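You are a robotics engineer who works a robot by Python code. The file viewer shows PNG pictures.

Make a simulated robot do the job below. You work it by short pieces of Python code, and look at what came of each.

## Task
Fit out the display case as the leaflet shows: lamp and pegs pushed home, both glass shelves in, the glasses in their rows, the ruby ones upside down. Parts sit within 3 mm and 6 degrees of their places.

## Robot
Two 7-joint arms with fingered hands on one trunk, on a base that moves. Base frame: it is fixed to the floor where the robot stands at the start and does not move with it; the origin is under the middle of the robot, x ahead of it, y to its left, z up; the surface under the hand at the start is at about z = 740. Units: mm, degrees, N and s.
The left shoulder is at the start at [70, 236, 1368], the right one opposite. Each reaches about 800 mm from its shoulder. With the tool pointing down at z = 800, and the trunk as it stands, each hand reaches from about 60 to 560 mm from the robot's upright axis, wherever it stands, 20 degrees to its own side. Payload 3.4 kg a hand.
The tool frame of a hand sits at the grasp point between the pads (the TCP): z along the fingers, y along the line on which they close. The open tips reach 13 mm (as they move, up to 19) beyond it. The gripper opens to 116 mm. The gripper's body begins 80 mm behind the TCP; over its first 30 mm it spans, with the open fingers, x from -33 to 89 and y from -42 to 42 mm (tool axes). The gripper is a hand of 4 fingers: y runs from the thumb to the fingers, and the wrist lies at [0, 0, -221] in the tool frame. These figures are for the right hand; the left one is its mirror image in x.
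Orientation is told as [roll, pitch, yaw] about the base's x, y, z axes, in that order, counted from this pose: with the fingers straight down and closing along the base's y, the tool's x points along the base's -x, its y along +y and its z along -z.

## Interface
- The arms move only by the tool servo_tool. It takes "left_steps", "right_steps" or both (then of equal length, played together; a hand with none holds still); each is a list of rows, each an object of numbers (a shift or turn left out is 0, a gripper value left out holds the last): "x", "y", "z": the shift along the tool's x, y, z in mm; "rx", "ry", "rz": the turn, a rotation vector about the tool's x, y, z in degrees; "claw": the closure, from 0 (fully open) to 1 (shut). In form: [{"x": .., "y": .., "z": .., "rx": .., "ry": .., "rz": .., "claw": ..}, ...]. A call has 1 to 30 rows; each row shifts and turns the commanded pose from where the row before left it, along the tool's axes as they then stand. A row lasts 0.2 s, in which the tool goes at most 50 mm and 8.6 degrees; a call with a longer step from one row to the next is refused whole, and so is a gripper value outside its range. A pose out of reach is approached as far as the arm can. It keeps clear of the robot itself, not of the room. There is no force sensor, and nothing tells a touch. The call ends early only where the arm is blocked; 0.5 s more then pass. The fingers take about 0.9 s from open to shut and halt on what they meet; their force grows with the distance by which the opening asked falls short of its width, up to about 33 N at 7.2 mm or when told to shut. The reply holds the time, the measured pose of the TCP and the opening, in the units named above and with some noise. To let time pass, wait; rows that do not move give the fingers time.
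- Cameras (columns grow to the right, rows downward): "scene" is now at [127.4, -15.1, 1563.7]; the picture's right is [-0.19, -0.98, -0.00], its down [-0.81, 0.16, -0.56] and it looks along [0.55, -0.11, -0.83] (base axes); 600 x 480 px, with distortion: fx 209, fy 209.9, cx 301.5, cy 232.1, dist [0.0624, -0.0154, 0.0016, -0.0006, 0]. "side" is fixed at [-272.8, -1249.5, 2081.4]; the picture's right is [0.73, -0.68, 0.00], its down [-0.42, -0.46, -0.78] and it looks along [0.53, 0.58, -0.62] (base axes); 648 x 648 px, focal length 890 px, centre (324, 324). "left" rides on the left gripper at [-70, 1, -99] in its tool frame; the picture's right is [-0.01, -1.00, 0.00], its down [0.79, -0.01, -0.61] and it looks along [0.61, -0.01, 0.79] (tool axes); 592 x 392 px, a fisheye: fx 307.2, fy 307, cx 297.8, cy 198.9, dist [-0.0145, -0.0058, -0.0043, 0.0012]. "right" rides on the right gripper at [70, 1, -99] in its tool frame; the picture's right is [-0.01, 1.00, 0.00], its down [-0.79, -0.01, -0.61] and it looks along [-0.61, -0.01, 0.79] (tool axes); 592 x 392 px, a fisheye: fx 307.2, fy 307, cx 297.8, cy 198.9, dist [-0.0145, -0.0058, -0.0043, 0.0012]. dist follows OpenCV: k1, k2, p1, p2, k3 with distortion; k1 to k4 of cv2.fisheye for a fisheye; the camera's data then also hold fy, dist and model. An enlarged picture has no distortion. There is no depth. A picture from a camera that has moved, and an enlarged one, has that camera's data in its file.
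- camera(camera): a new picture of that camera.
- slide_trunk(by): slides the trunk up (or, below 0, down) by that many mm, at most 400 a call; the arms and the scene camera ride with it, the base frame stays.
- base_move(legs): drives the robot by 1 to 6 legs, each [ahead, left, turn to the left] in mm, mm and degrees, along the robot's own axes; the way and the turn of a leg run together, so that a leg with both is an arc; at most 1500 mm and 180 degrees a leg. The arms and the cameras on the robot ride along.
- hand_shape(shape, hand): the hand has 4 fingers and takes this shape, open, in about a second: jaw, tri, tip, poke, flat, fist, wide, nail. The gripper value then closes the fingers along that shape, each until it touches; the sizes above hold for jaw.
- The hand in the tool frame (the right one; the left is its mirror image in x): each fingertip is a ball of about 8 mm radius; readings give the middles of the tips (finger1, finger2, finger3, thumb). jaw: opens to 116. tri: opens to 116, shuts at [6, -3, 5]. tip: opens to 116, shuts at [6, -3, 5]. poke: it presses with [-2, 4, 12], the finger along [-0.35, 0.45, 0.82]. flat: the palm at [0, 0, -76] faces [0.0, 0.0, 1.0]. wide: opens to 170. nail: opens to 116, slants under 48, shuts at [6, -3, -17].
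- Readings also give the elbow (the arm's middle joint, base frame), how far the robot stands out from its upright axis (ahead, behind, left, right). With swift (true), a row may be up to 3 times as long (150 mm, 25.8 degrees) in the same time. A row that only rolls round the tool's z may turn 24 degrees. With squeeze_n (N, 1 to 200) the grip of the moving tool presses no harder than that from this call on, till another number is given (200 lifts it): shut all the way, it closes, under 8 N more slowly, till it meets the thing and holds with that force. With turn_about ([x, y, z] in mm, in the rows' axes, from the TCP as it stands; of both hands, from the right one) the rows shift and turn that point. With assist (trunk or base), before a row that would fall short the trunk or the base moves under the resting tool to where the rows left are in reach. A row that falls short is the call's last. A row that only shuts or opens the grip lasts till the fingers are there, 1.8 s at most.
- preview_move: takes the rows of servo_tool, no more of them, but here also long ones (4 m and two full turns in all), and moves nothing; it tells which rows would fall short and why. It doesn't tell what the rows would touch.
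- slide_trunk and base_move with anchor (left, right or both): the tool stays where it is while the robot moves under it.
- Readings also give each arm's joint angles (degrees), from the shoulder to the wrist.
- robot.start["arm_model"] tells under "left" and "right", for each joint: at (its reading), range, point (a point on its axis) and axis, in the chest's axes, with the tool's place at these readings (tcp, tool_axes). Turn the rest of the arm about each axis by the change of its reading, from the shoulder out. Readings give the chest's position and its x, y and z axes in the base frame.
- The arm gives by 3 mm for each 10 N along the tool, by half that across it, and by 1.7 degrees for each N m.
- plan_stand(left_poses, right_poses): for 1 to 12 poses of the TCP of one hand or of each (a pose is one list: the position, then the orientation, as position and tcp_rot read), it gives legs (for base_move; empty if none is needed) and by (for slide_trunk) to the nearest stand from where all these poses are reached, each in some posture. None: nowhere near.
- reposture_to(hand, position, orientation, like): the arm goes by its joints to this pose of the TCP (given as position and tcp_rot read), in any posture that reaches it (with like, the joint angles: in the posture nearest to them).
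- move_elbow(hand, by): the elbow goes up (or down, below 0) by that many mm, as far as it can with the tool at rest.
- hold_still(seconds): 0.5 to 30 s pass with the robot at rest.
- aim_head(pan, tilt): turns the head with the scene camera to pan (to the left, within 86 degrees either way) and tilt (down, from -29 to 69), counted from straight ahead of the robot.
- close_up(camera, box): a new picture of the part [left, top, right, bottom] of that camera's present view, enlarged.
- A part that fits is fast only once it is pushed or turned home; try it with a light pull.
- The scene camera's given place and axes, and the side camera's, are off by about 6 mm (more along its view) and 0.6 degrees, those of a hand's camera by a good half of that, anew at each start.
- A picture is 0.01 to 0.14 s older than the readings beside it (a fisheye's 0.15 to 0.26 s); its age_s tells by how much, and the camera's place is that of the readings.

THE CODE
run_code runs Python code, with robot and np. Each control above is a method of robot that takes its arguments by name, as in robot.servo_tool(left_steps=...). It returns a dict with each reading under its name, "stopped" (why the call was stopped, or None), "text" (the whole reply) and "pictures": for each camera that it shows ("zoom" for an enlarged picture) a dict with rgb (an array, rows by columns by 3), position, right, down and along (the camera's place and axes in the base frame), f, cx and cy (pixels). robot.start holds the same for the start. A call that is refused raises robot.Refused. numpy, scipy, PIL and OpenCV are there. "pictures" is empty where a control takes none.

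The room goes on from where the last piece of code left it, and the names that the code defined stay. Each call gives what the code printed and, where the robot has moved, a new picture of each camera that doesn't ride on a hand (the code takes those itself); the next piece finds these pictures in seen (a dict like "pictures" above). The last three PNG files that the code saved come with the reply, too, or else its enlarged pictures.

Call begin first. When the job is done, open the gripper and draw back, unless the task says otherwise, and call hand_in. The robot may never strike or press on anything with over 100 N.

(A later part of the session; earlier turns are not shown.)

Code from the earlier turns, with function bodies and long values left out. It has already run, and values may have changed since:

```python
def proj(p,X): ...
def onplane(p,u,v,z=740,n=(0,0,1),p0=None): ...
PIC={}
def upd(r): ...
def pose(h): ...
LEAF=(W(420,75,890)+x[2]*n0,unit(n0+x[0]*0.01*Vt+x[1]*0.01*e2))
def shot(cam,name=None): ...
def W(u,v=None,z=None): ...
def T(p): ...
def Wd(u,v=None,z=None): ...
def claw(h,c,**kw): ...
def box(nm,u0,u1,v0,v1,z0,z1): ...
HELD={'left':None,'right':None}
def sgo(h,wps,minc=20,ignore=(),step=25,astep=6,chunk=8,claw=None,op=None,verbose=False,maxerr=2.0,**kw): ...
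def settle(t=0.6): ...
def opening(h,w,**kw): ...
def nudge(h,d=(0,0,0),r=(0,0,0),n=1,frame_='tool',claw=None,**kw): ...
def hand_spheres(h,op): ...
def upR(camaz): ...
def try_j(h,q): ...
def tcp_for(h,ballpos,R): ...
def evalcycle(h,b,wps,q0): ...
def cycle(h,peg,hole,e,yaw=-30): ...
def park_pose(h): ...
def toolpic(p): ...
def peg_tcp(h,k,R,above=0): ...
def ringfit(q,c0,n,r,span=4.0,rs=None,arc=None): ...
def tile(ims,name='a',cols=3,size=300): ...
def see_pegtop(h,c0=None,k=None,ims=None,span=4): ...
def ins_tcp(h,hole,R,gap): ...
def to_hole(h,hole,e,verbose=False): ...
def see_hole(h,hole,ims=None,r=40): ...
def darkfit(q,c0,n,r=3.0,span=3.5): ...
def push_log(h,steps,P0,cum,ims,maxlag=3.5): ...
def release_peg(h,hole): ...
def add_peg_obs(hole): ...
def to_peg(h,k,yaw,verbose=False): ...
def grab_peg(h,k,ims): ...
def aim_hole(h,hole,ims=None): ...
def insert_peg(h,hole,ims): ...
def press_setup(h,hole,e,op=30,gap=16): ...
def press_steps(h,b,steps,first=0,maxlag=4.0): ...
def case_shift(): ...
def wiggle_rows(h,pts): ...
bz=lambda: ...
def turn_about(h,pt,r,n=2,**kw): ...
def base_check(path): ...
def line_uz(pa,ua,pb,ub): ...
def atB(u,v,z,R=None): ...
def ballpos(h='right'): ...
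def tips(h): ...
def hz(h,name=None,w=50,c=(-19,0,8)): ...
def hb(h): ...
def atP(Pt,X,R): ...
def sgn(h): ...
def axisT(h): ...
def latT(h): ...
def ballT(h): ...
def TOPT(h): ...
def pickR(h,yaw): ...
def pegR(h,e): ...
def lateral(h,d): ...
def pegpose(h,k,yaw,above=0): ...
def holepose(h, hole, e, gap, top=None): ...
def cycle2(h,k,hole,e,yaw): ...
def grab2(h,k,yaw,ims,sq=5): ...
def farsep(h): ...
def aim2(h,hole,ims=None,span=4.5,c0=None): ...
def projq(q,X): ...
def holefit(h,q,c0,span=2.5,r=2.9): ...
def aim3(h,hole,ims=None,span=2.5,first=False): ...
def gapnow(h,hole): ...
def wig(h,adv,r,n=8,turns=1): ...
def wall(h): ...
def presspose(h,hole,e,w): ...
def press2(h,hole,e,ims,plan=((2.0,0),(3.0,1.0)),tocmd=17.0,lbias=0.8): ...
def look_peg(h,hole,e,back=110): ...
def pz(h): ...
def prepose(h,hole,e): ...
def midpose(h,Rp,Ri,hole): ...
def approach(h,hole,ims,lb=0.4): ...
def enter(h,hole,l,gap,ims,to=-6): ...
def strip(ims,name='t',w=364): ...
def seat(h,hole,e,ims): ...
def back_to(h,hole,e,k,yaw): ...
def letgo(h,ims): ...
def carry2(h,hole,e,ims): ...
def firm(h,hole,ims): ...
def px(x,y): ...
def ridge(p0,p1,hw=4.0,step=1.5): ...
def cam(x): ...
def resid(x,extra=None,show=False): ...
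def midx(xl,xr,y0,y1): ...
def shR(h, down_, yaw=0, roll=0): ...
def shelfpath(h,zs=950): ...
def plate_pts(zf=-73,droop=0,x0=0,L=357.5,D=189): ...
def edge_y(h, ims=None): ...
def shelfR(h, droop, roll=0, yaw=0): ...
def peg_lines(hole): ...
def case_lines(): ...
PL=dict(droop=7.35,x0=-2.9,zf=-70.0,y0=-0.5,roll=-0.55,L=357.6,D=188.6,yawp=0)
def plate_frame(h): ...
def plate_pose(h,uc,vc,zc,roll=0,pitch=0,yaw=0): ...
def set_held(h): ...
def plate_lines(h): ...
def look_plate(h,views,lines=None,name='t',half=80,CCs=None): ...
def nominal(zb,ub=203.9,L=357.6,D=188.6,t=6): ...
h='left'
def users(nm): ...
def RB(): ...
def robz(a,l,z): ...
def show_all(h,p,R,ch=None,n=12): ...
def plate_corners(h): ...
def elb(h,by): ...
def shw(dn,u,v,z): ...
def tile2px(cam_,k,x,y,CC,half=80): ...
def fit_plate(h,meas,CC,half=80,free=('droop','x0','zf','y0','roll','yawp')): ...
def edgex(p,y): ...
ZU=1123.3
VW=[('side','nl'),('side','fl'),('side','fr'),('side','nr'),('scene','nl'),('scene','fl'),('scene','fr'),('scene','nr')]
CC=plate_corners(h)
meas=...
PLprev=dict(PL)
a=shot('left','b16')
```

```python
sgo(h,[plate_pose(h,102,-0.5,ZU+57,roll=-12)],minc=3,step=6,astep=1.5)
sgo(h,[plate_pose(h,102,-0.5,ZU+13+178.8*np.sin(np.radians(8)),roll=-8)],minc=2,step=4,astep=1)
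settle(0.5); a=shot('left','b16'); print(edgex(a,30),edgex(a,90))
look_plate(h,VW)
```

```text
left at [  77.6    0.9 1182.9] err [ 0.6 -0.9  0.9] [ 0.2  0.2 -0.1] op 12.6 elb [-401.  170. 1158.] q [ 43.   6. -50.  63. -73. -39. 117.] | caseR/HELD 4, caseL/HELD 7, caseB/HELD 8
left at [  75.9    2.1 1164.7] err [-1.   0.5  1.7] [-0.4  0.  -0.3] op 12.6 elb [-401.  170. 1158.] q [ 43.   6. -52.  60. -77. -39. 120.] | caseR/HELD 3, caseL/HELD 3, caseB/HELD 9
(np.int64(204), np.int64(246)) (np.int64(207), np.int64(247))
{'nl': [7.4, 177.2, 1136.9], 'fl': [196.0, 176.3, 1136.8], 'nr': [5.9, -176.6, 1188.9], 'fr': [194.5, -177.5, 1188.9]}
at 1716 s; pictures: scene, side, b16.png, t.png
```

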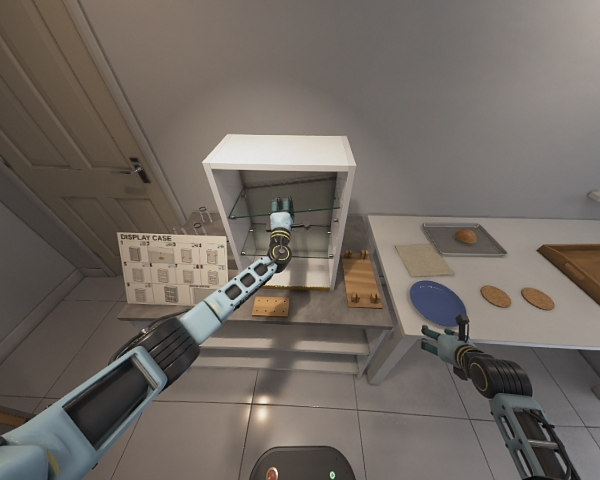

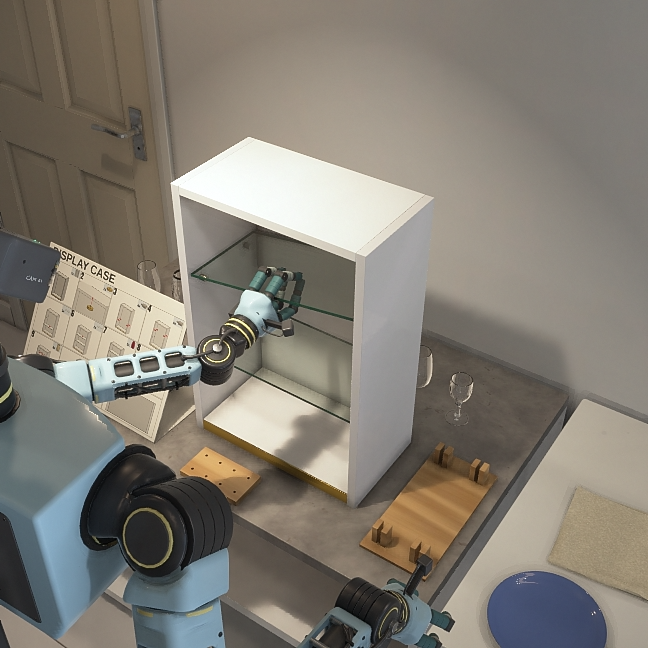

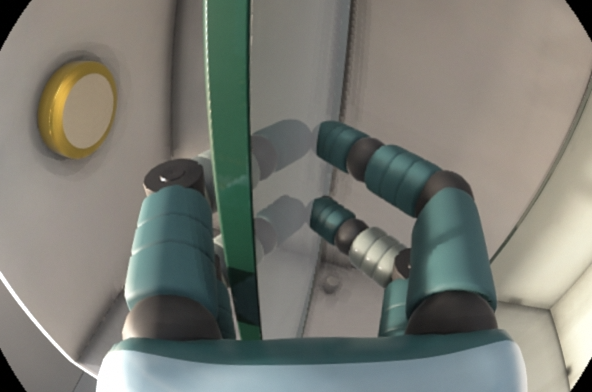

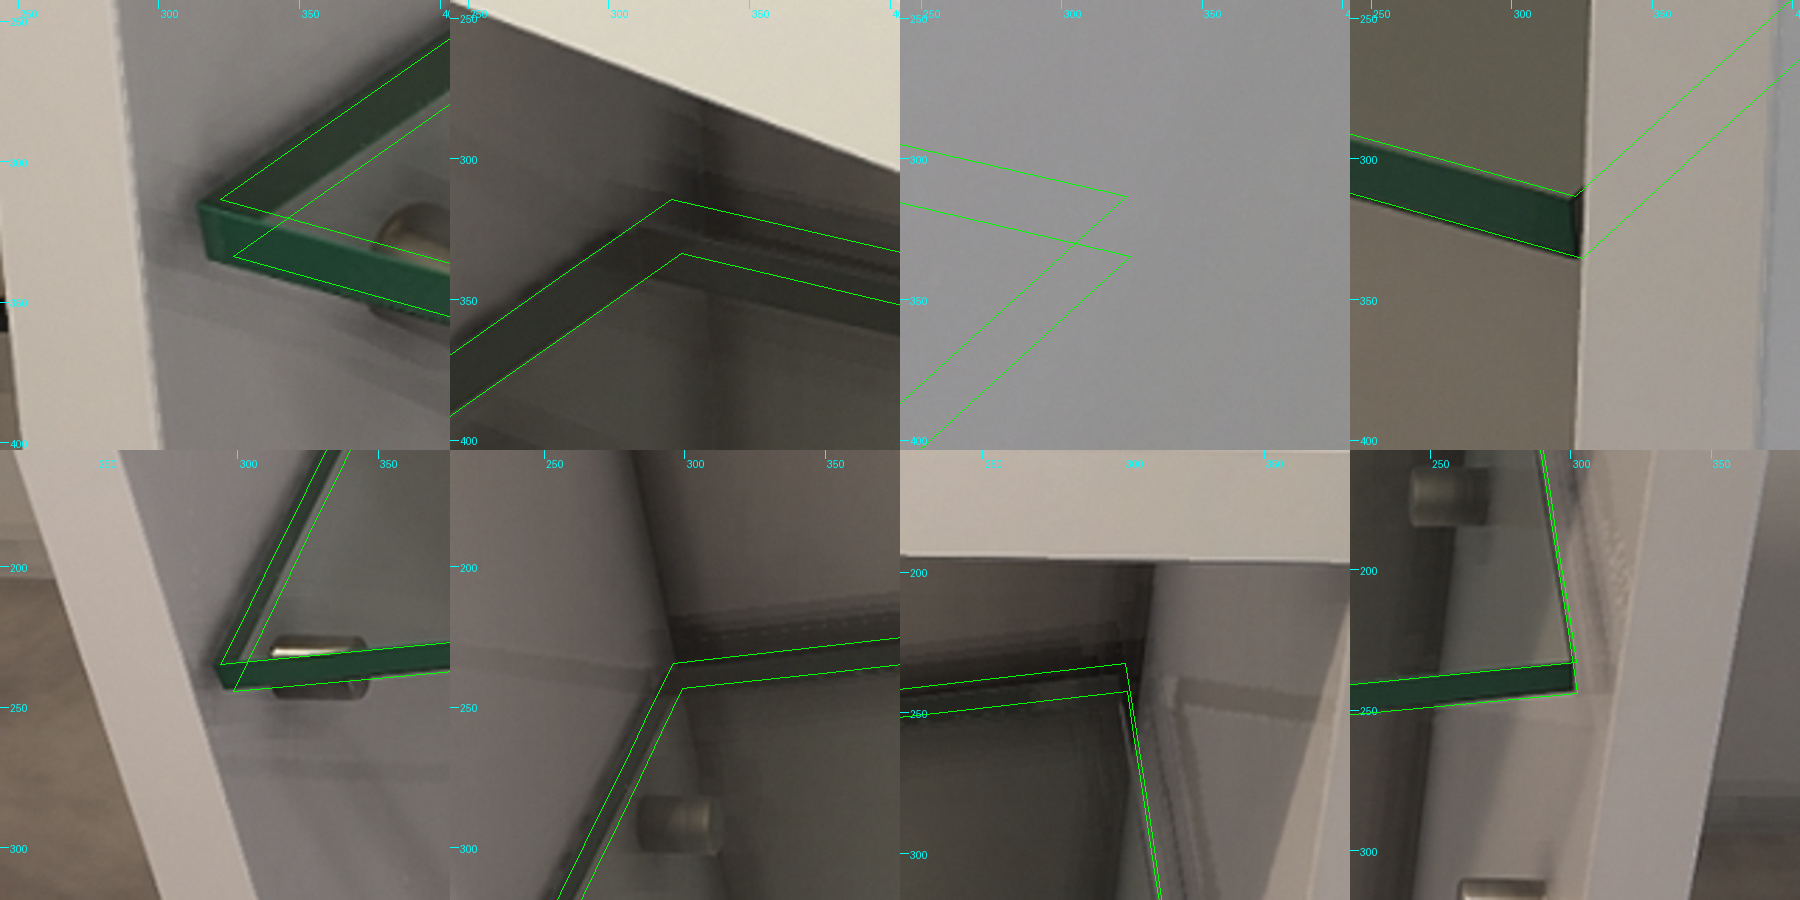

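```python
wp=[plate_pose(h,102,-1.5,ZU+13+178.8*np.sin(np.radians(r_o)),roll=-r_o,pitch=-0.4) for r_o in (7,4,2,0)]
sgo(h,wp,minc=0,step=4,astep=1)
settle(0.5); a=shot('left','b16'); print(edgex(a,30),edgex(a,90))
look_plate(h,VW)
```

```text
left at [  79.3    1.2 1138. ] err [ 2.4  0.9 -0.2] [ 0.2 -0.3  0. ] op 12.6 elb [-396.  160. 1165.] q [ 45.   5. -56.  53. -84. -40. 123.] | caseR/HELD 1, caseL/HELD 2, caseB/HELD 7
(np.int64(199), np.int64(242)) (np.int64(203), np.int64(242))
{'nl': [9.9, 178.0, 1135.7], 'fl': [198.5, 178.2, 1138.2], 'nr': [10.2, -179.6, 1134.4], 'fr': [198.8, -179.4, 1136.9]}
at 1719 s; pictures: scene, side, b16.png, t.png
```

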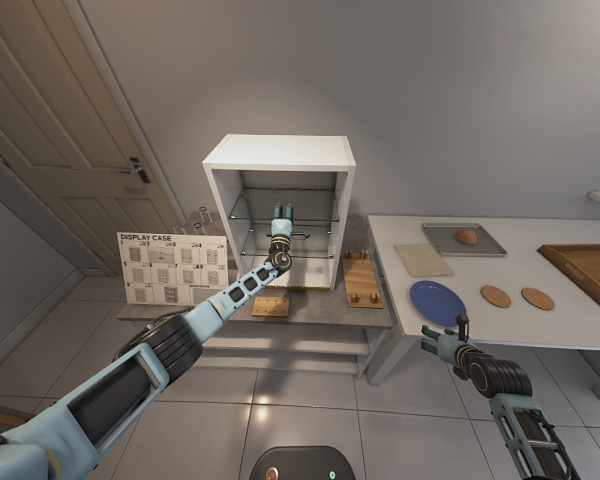

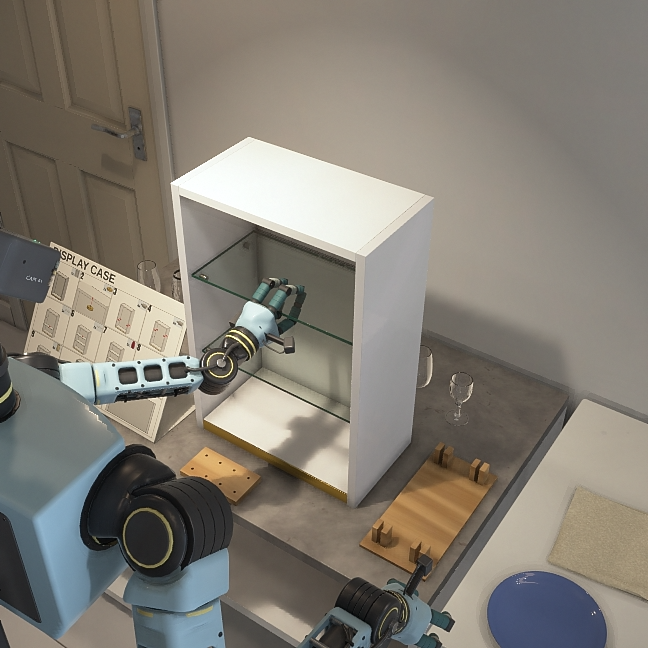

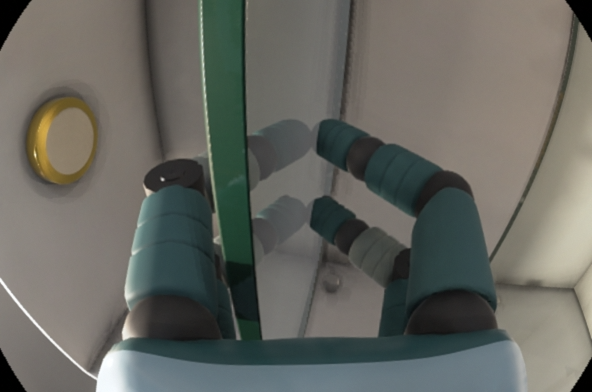

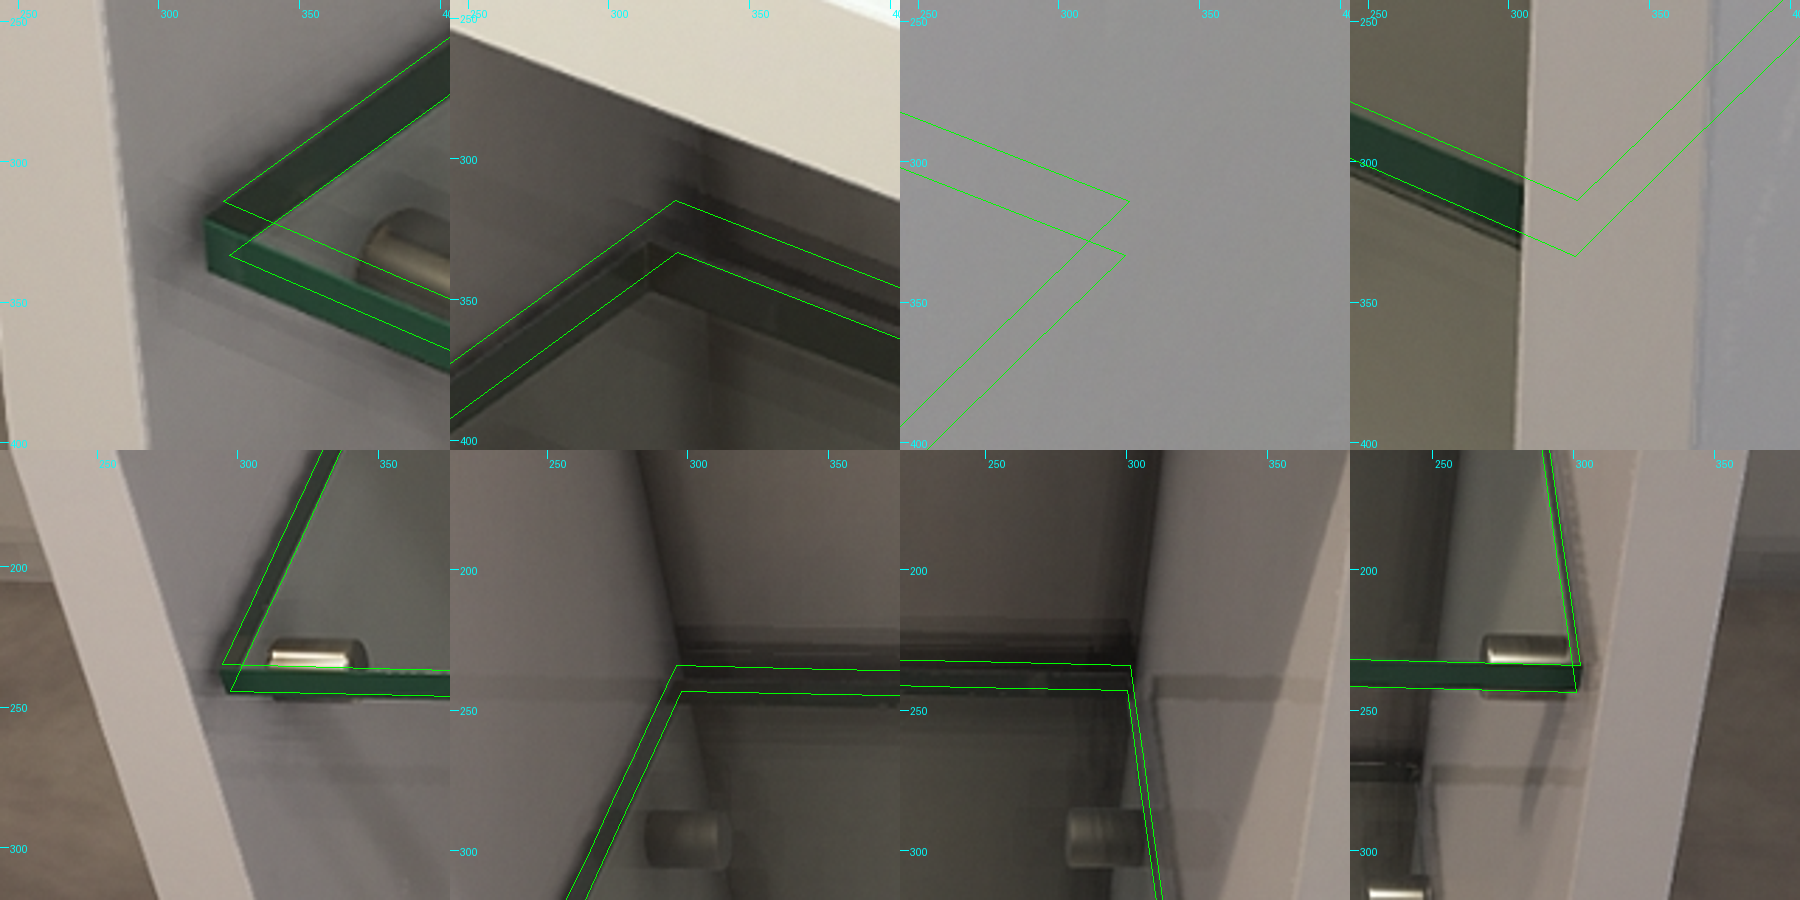

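```python
sgo(h,[plate_pose(h,109.5,-1.5,ZU+8,pitch=-0.4),plate_pose(h,109.8,-1.5,ZU+2.5,pitch=-0.3)],minc=-5,step=2,astep=1)
settle(0.5); a=shot('left','b16'); print(edgex(a,30),edgex(a,90))
LU,CU=nominal(ZU)
print({k:np.round(T(v),1).tolist() for k,v in plate_corners(h).items()})
look_plate(h,VW,LU,CCs=CU,half=50)
```

```text
left at [  83.6   -0.2 1128.4] err [-1.1 -0.5  0.6] [-0.1 -0.1  0.1] op 12.6 elb [-392.  154. 1167.] q [ 46.   3. -58.  47. -86. -40. 128.] | pegLfu/HELD -1, caseR/HELD -0, pegRfu/HELD -0
(np.int64(205), np.int64(249)) (np.int64(212), np.int64(249))
{'nl': [13.9, 176.6, 1125.1], 'fl': [202.5, 177.1, 1126.5], 'nr': [14.8, -181.0, 1126.2], 'fr': [203.4, -180.5, 1127.6]}
{'nl': [15.3, 178.8, 1126.3], 'fl': [203.9, 178.8, 1126.3], 'fr': [203.9, -178.8, 1126.3], 'nr': [15.3, -178.8, 1126.3]}
at 1721 s; pictures: scene, side, b16.png, t.png
```

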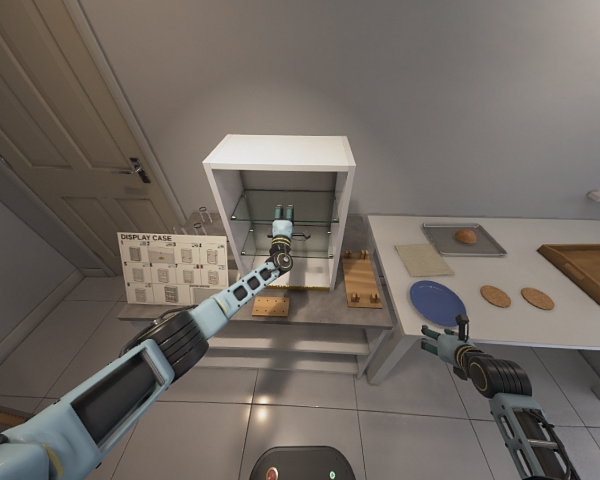

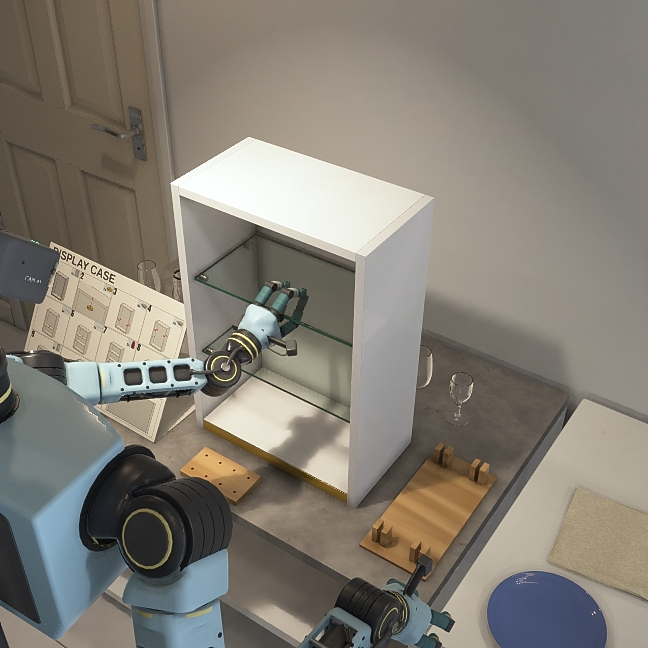

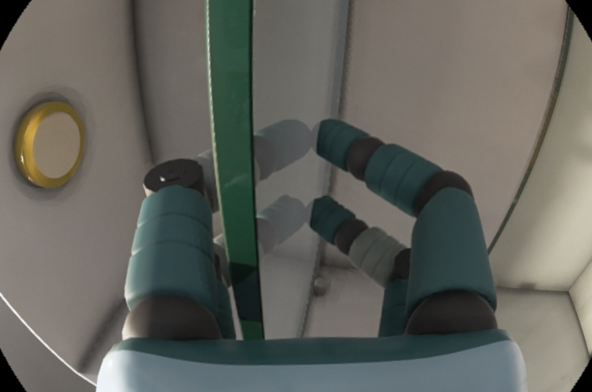

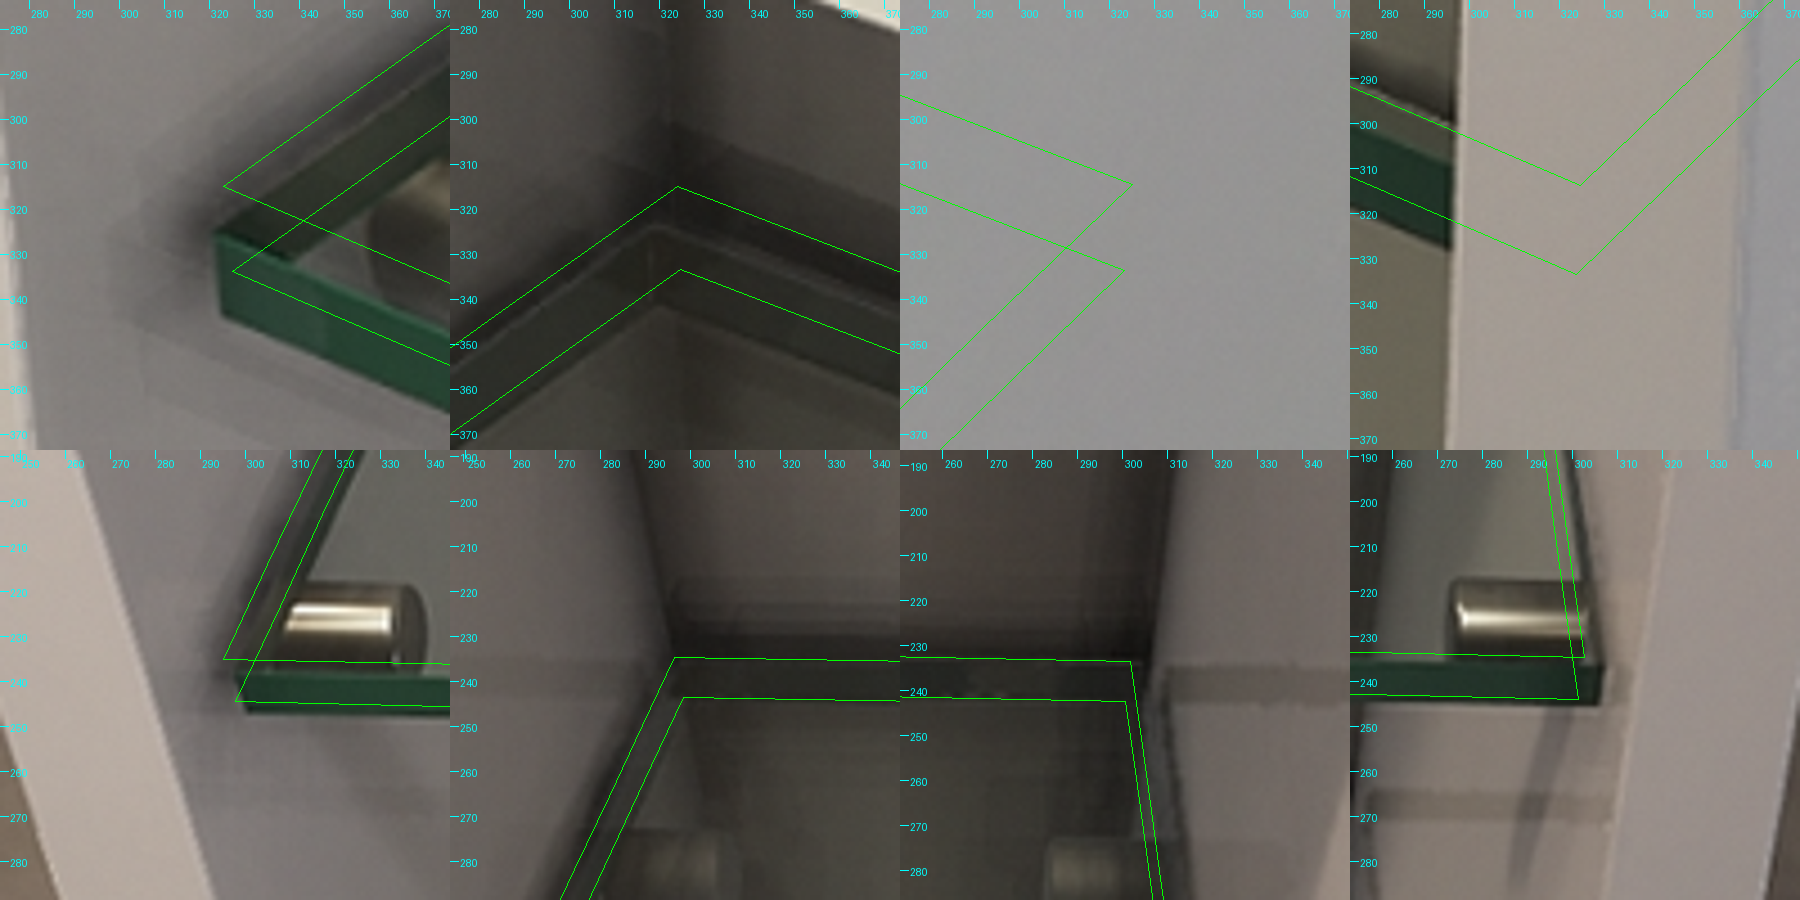

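```python
def t2p(cam_,k,x,y,CC,half,zz):
    z,u,v=tile2px(cam_,k,x,y,CC,half); return T(onplane(z,u,v,z=zz))
print(t2p('side','nl',214,235,CU,50,ZU+6),t2p('side','fl',203,225,CU,50,ZU+6),t2p('scene','nl',235,222,CU,50,ZU+6),t2p('scene','nr',256,212,CU,50,ZU+6))
print(nudge(h,(2.0,1.2,0),frame_='case',n=2))
print(opening(h,9,squeeze_n=12))
print(opening(h,18))
print(opening(h,30))
settle(0.5); a=shot('left','b16')
look_plate(h,VW,LU,CCs=CU,half=50)
```

```text
[  11.2  176.1 1129.3] [ 199.5  177.3 1129.3] [  13.1  176.8 1129.3] [  14.6 -181.  1129.3]
[ 1.5  2.4 -0.6]
12.8
16.4
29.8
{'nl': [15.3, 178.8, 1126.3], 'fl': [203.9, 178.8, 1126.3], 'fr': [203.9, -178.8, 1126.3], 'nr': [15.3, -178.8, 1126.3]}
at 1726 s; pictures: scene, side, b16.png, t.png
```

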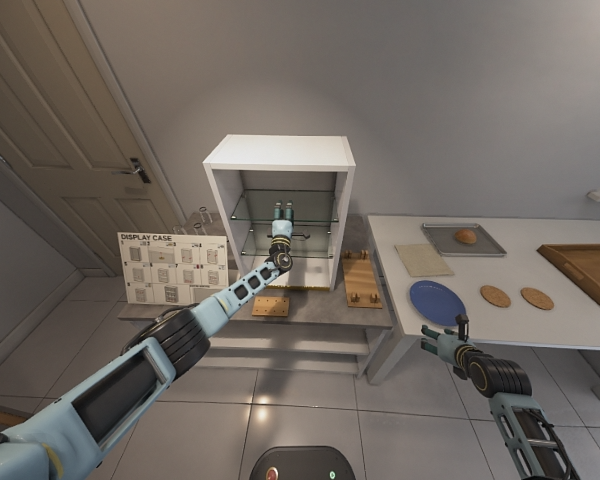

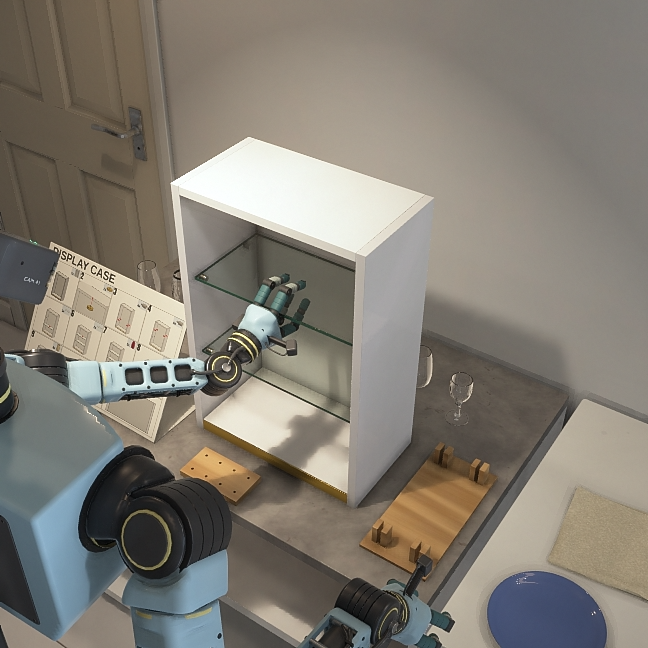

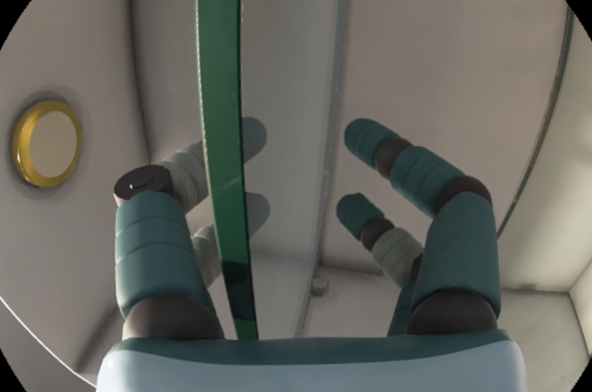

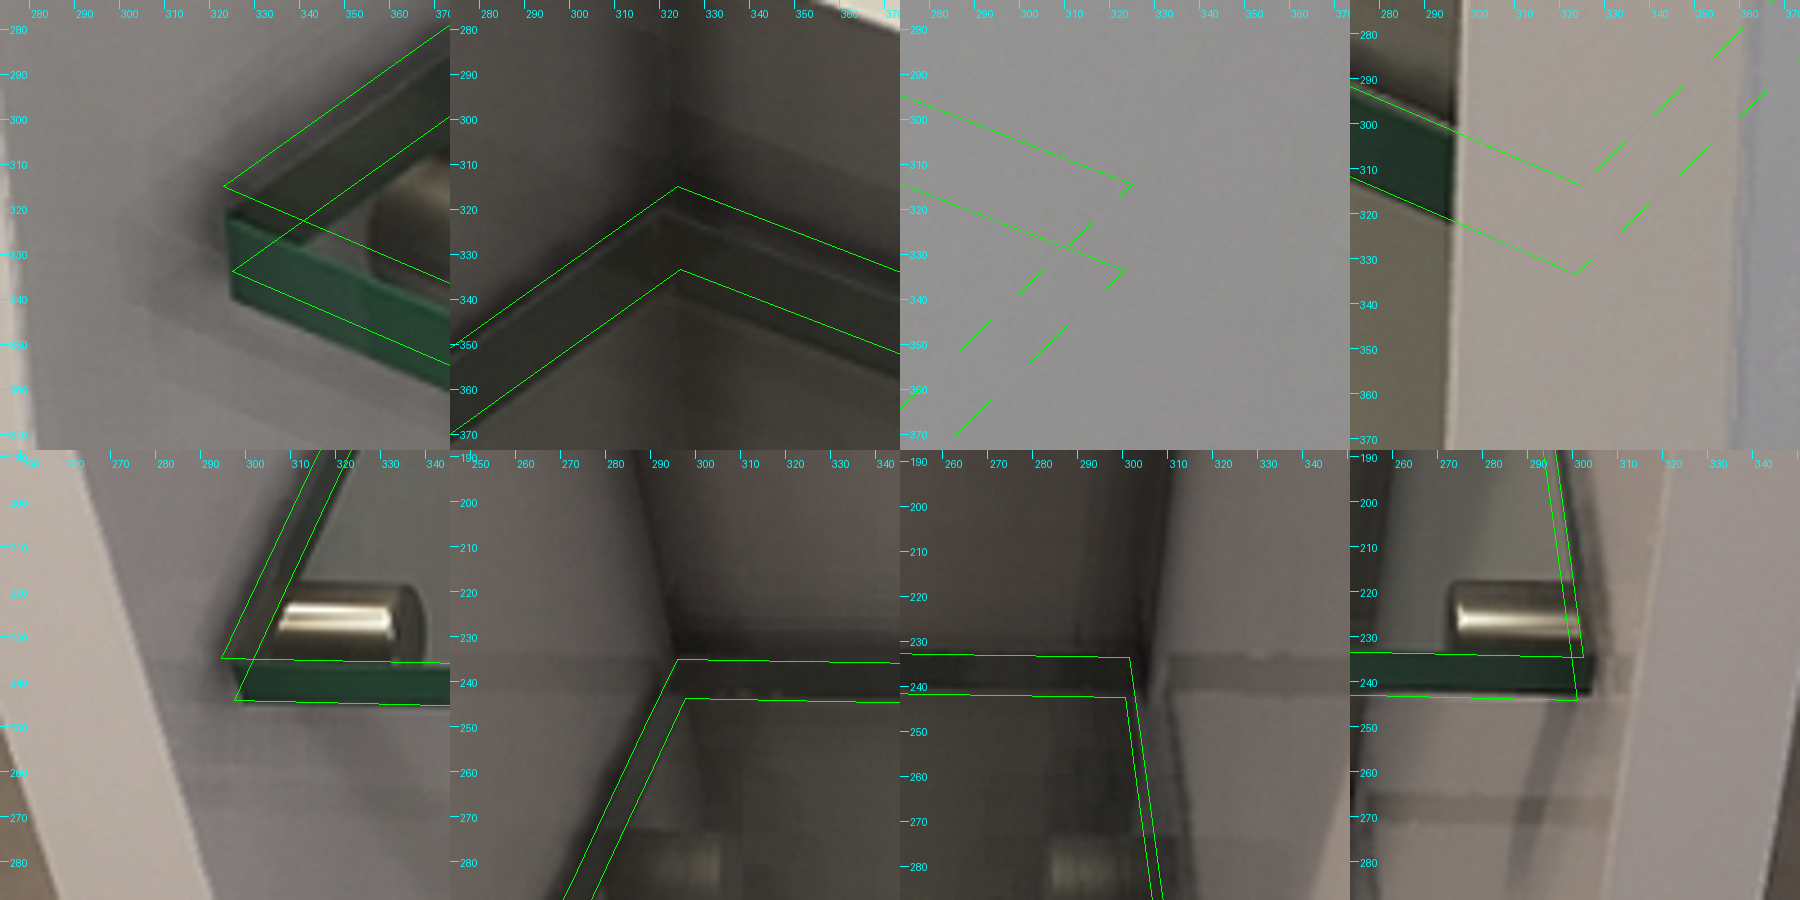

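```python
print(opening(h,16,squeeze_n=20)); print(claw(h,1,squeeze_n=20))
print(nudge(h,(0.3,1.6,0),frame_='case',n=2))
print(opening(h,18)); print(opening(h,32))
settle(0.5)
look_plate(h,VW,LU,CCs=CU,half=50)
```

```text
14.5
1.8
[ 0.4  1.6 -1. ]
17.1
31.6
{'nl': [15.3, 178.8, 1126.3], 'fl': [203.9, 178.8, 1126.3], 'fr': [203.9, -178.8, 1126.3], 'nr': [15.3, -178.8, 1126.3]}
at 1734 s; pictures: scene, side, t.png
```

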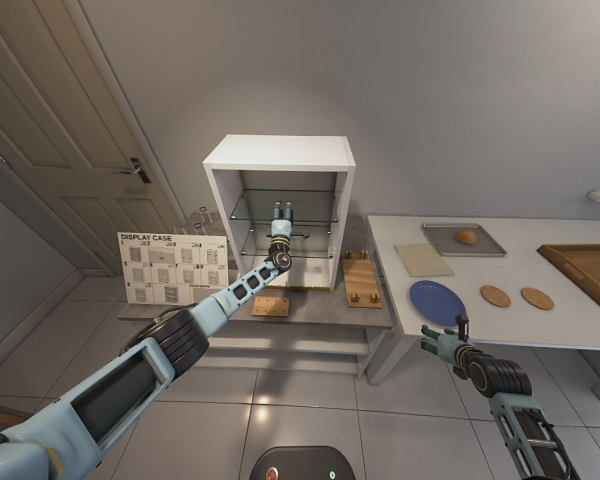

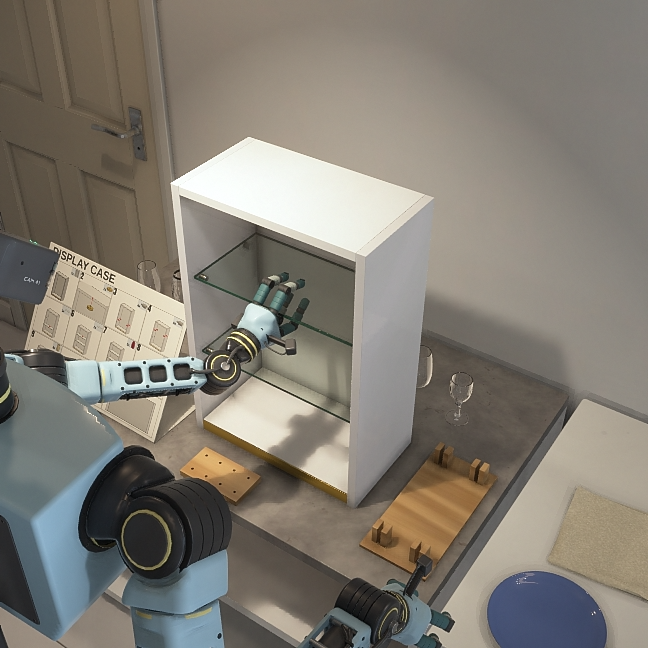

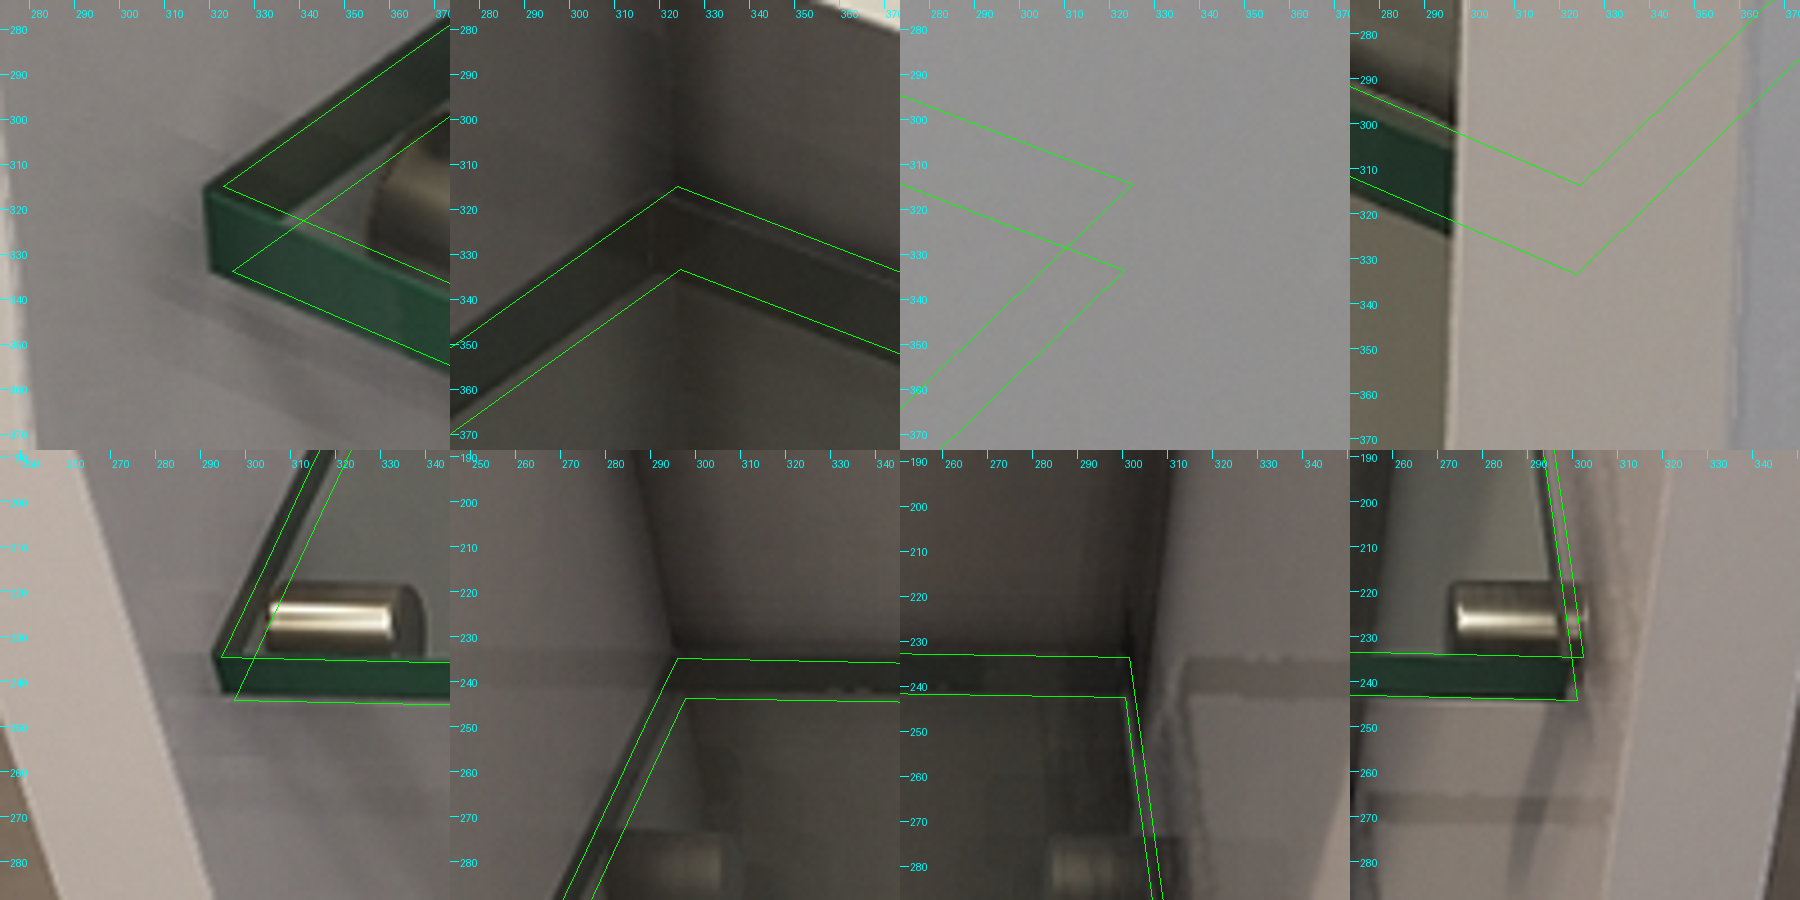

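```python
HELD[h]=None
print(opening(h,46))
Pq,Rq=pose(h)
sgo(h,[(Pq+Wd([-60,0,0]),Rq),(Pq+Wd([-190,0,0]),Rq)],minc=10,step=12)
box('shelf2',15.3,203.9,-178.8,178.8,1123.3,1129.3)
settle(0.5)
print(case_shift())
look_plate(h,VW,LU,CCs=CU,half=50,name='t')
LL,CL=nominal(944.7)
look_plate(h,VW,LL,CCs=CL,half=50,name='t2')
```

```text
45.0
left at [-105.5    4.6 1126.1] err [-1.2  0.9 -0.6] [-0.2  0.  -0. ] op 45.5 elb [-513.  245. 1102.] q [ 16.  24. -56. 102. -77. -52. 100.] | 
[(0, 0, 1.0), (0, 0, 0.99), (0, 0, 0.99), (0, 0, 1.0)]
{'nl': [15.3, 178.8, 1126.3], 'fl': [203.9, 178.8, 1126.3], 'fr': [203.9, -178.8, 1126.3], 'nr': [15.3, -178.8, 1126.3]}
{'nl': [15.3, 178.8, 947.7], 'fl': [203.9, 178.8, 947.7], 'fr': [203.9, -178.8, 947.7], 'nr': [15.3, -178.8, 947.7]}
at 1740 s; pictures: scene, side, t.png, t2.png
```

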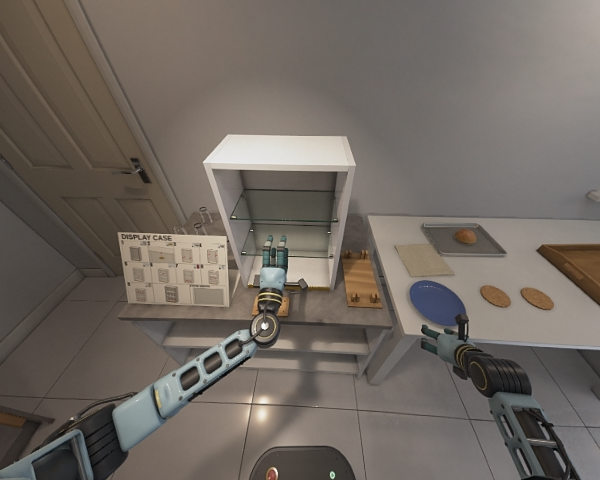

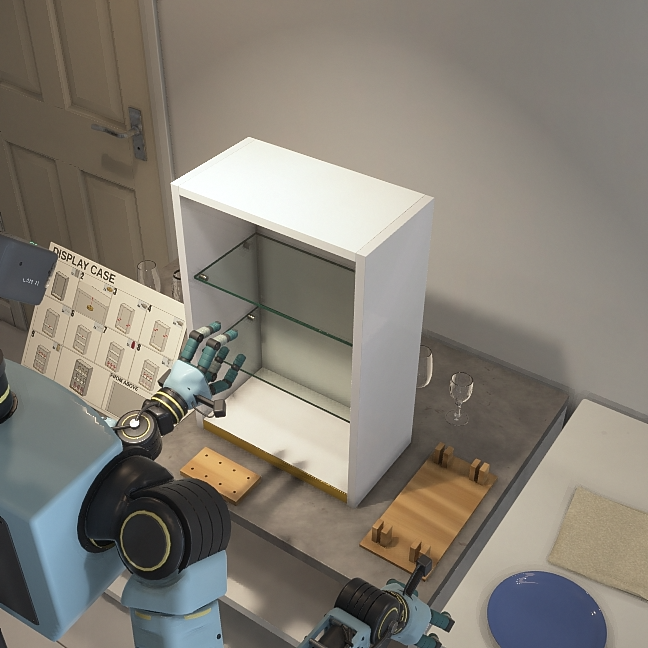

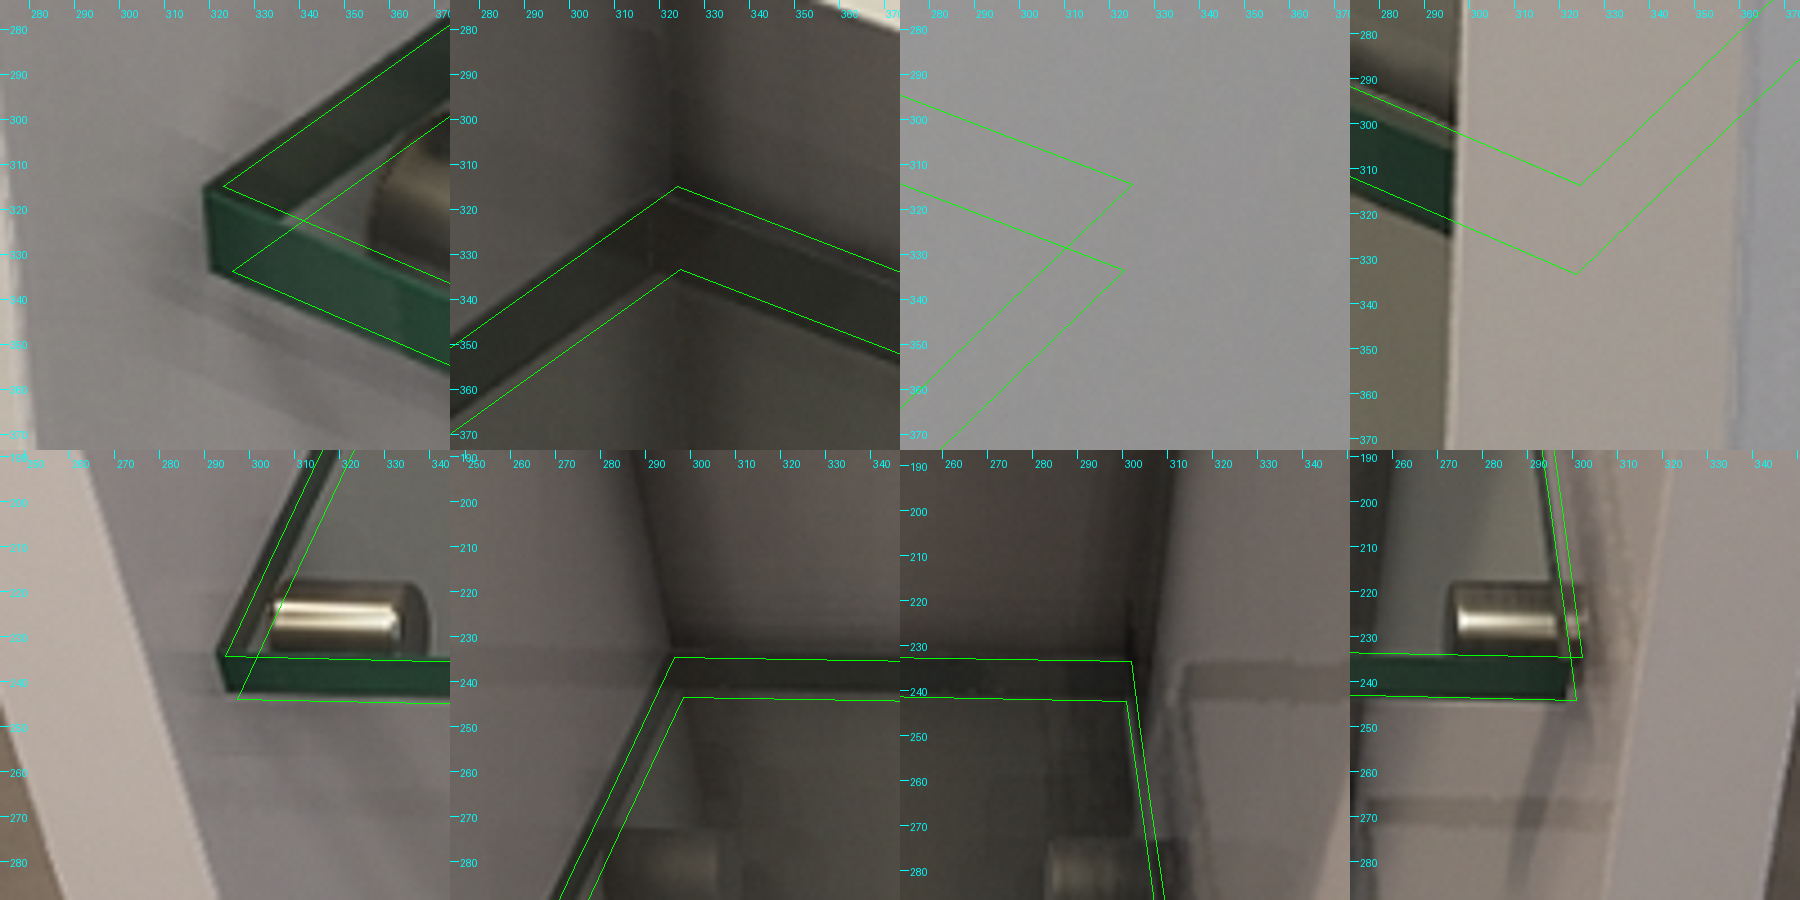

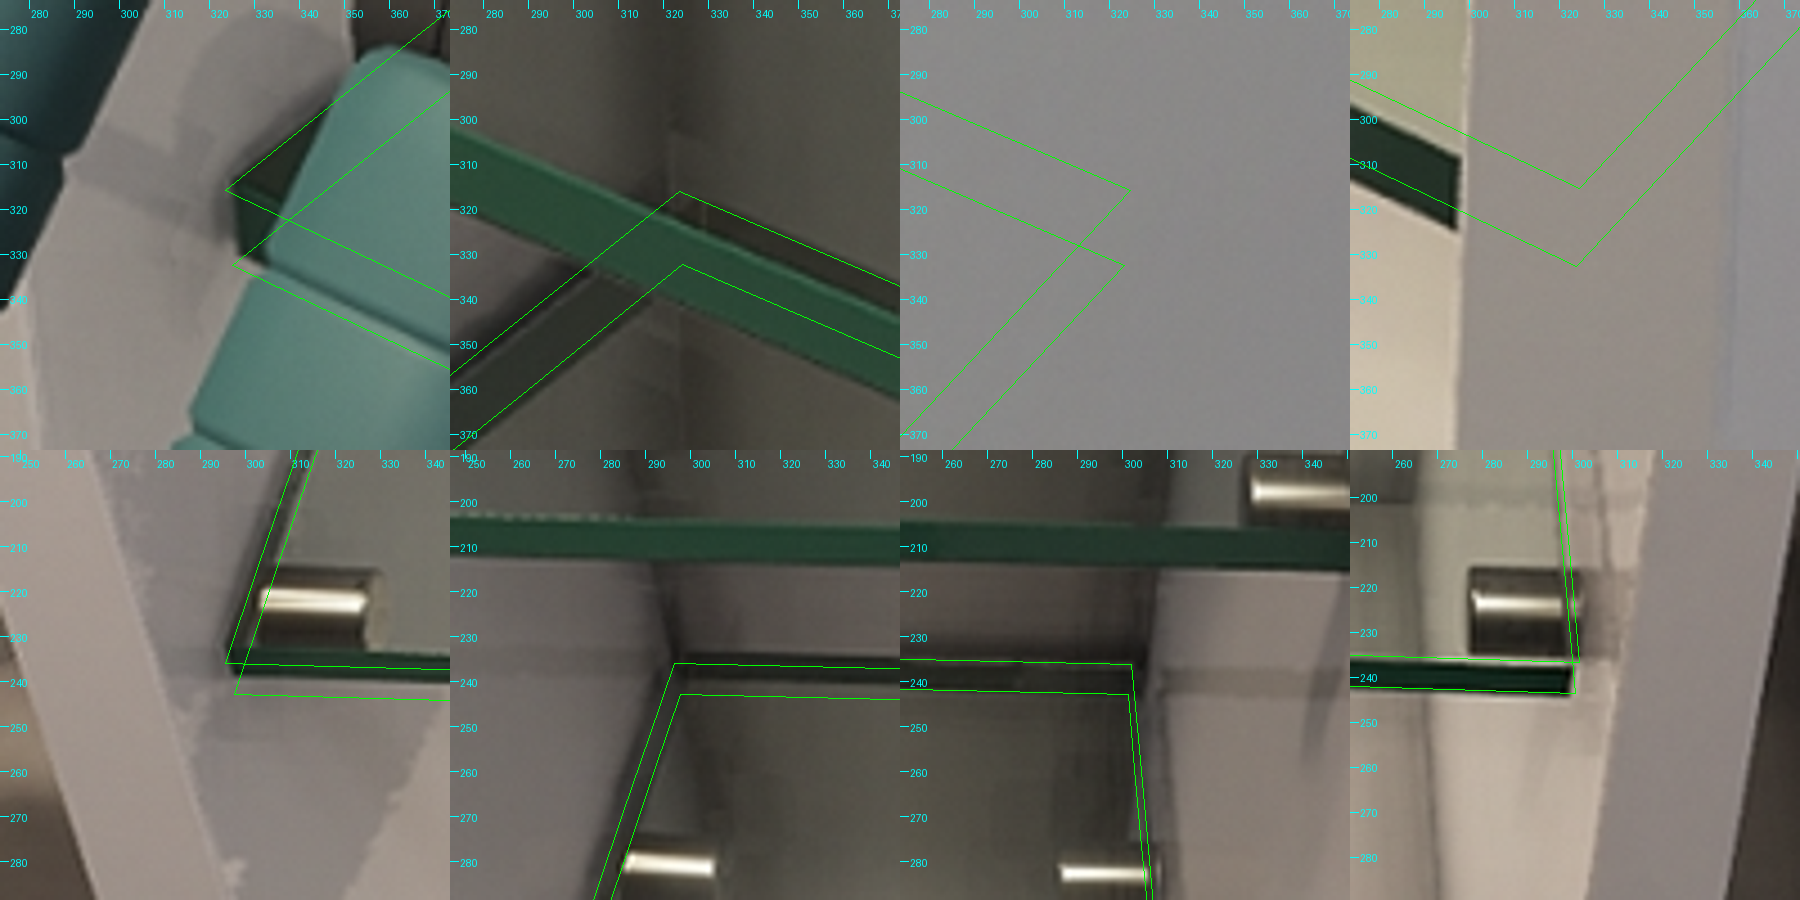

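```python
upd(robot.aim_head(pan=38,tilt=42)); settle(0.5)
p=shot('scene','s0')
print(proj(p,W(-20,450,880)))
print(LEAF if not hasattr(LEAF,'keys') else list(LEAF.keys()))
print([k for k in PIC.keys()][-60:])
```

```text
[296.5 238.7]
(array([408.5, 171.3, 882.3]), array([-0.8, -0.2,  0.5]))
['cl3', 'cr3', 'sd1', 'sd2', 's2', 'h1', 's3', 's4', 'b1', 'b2', 'b3', 'b4', 'b5', 'b6', 'b7', 'lp1', 'hs1', 'gl1', 'lp2', 'lp3', 'ho1', 'hs2', 'ho2', 'hs3', 'hs4', 'hl1', 'lr1', 'lr2', 'll1', 'pg0', 'pg1', 'pg2', 'pg3', 'pk1', 'pk3', 'fl1', 'g1', 'g2', 'fp1', 'fp2', 'fp3', 'fh', 'fl2', 'fp0', 'fp4', 'r0', 'z0', 'z1', 's0', 'b0', 'b8', 'z', 'b9', 'b10', 'b11', 'b12', 'b13', 'b14', 'b15', 'b16']
at 1742 s; pictures: scene, side, s0.png
```

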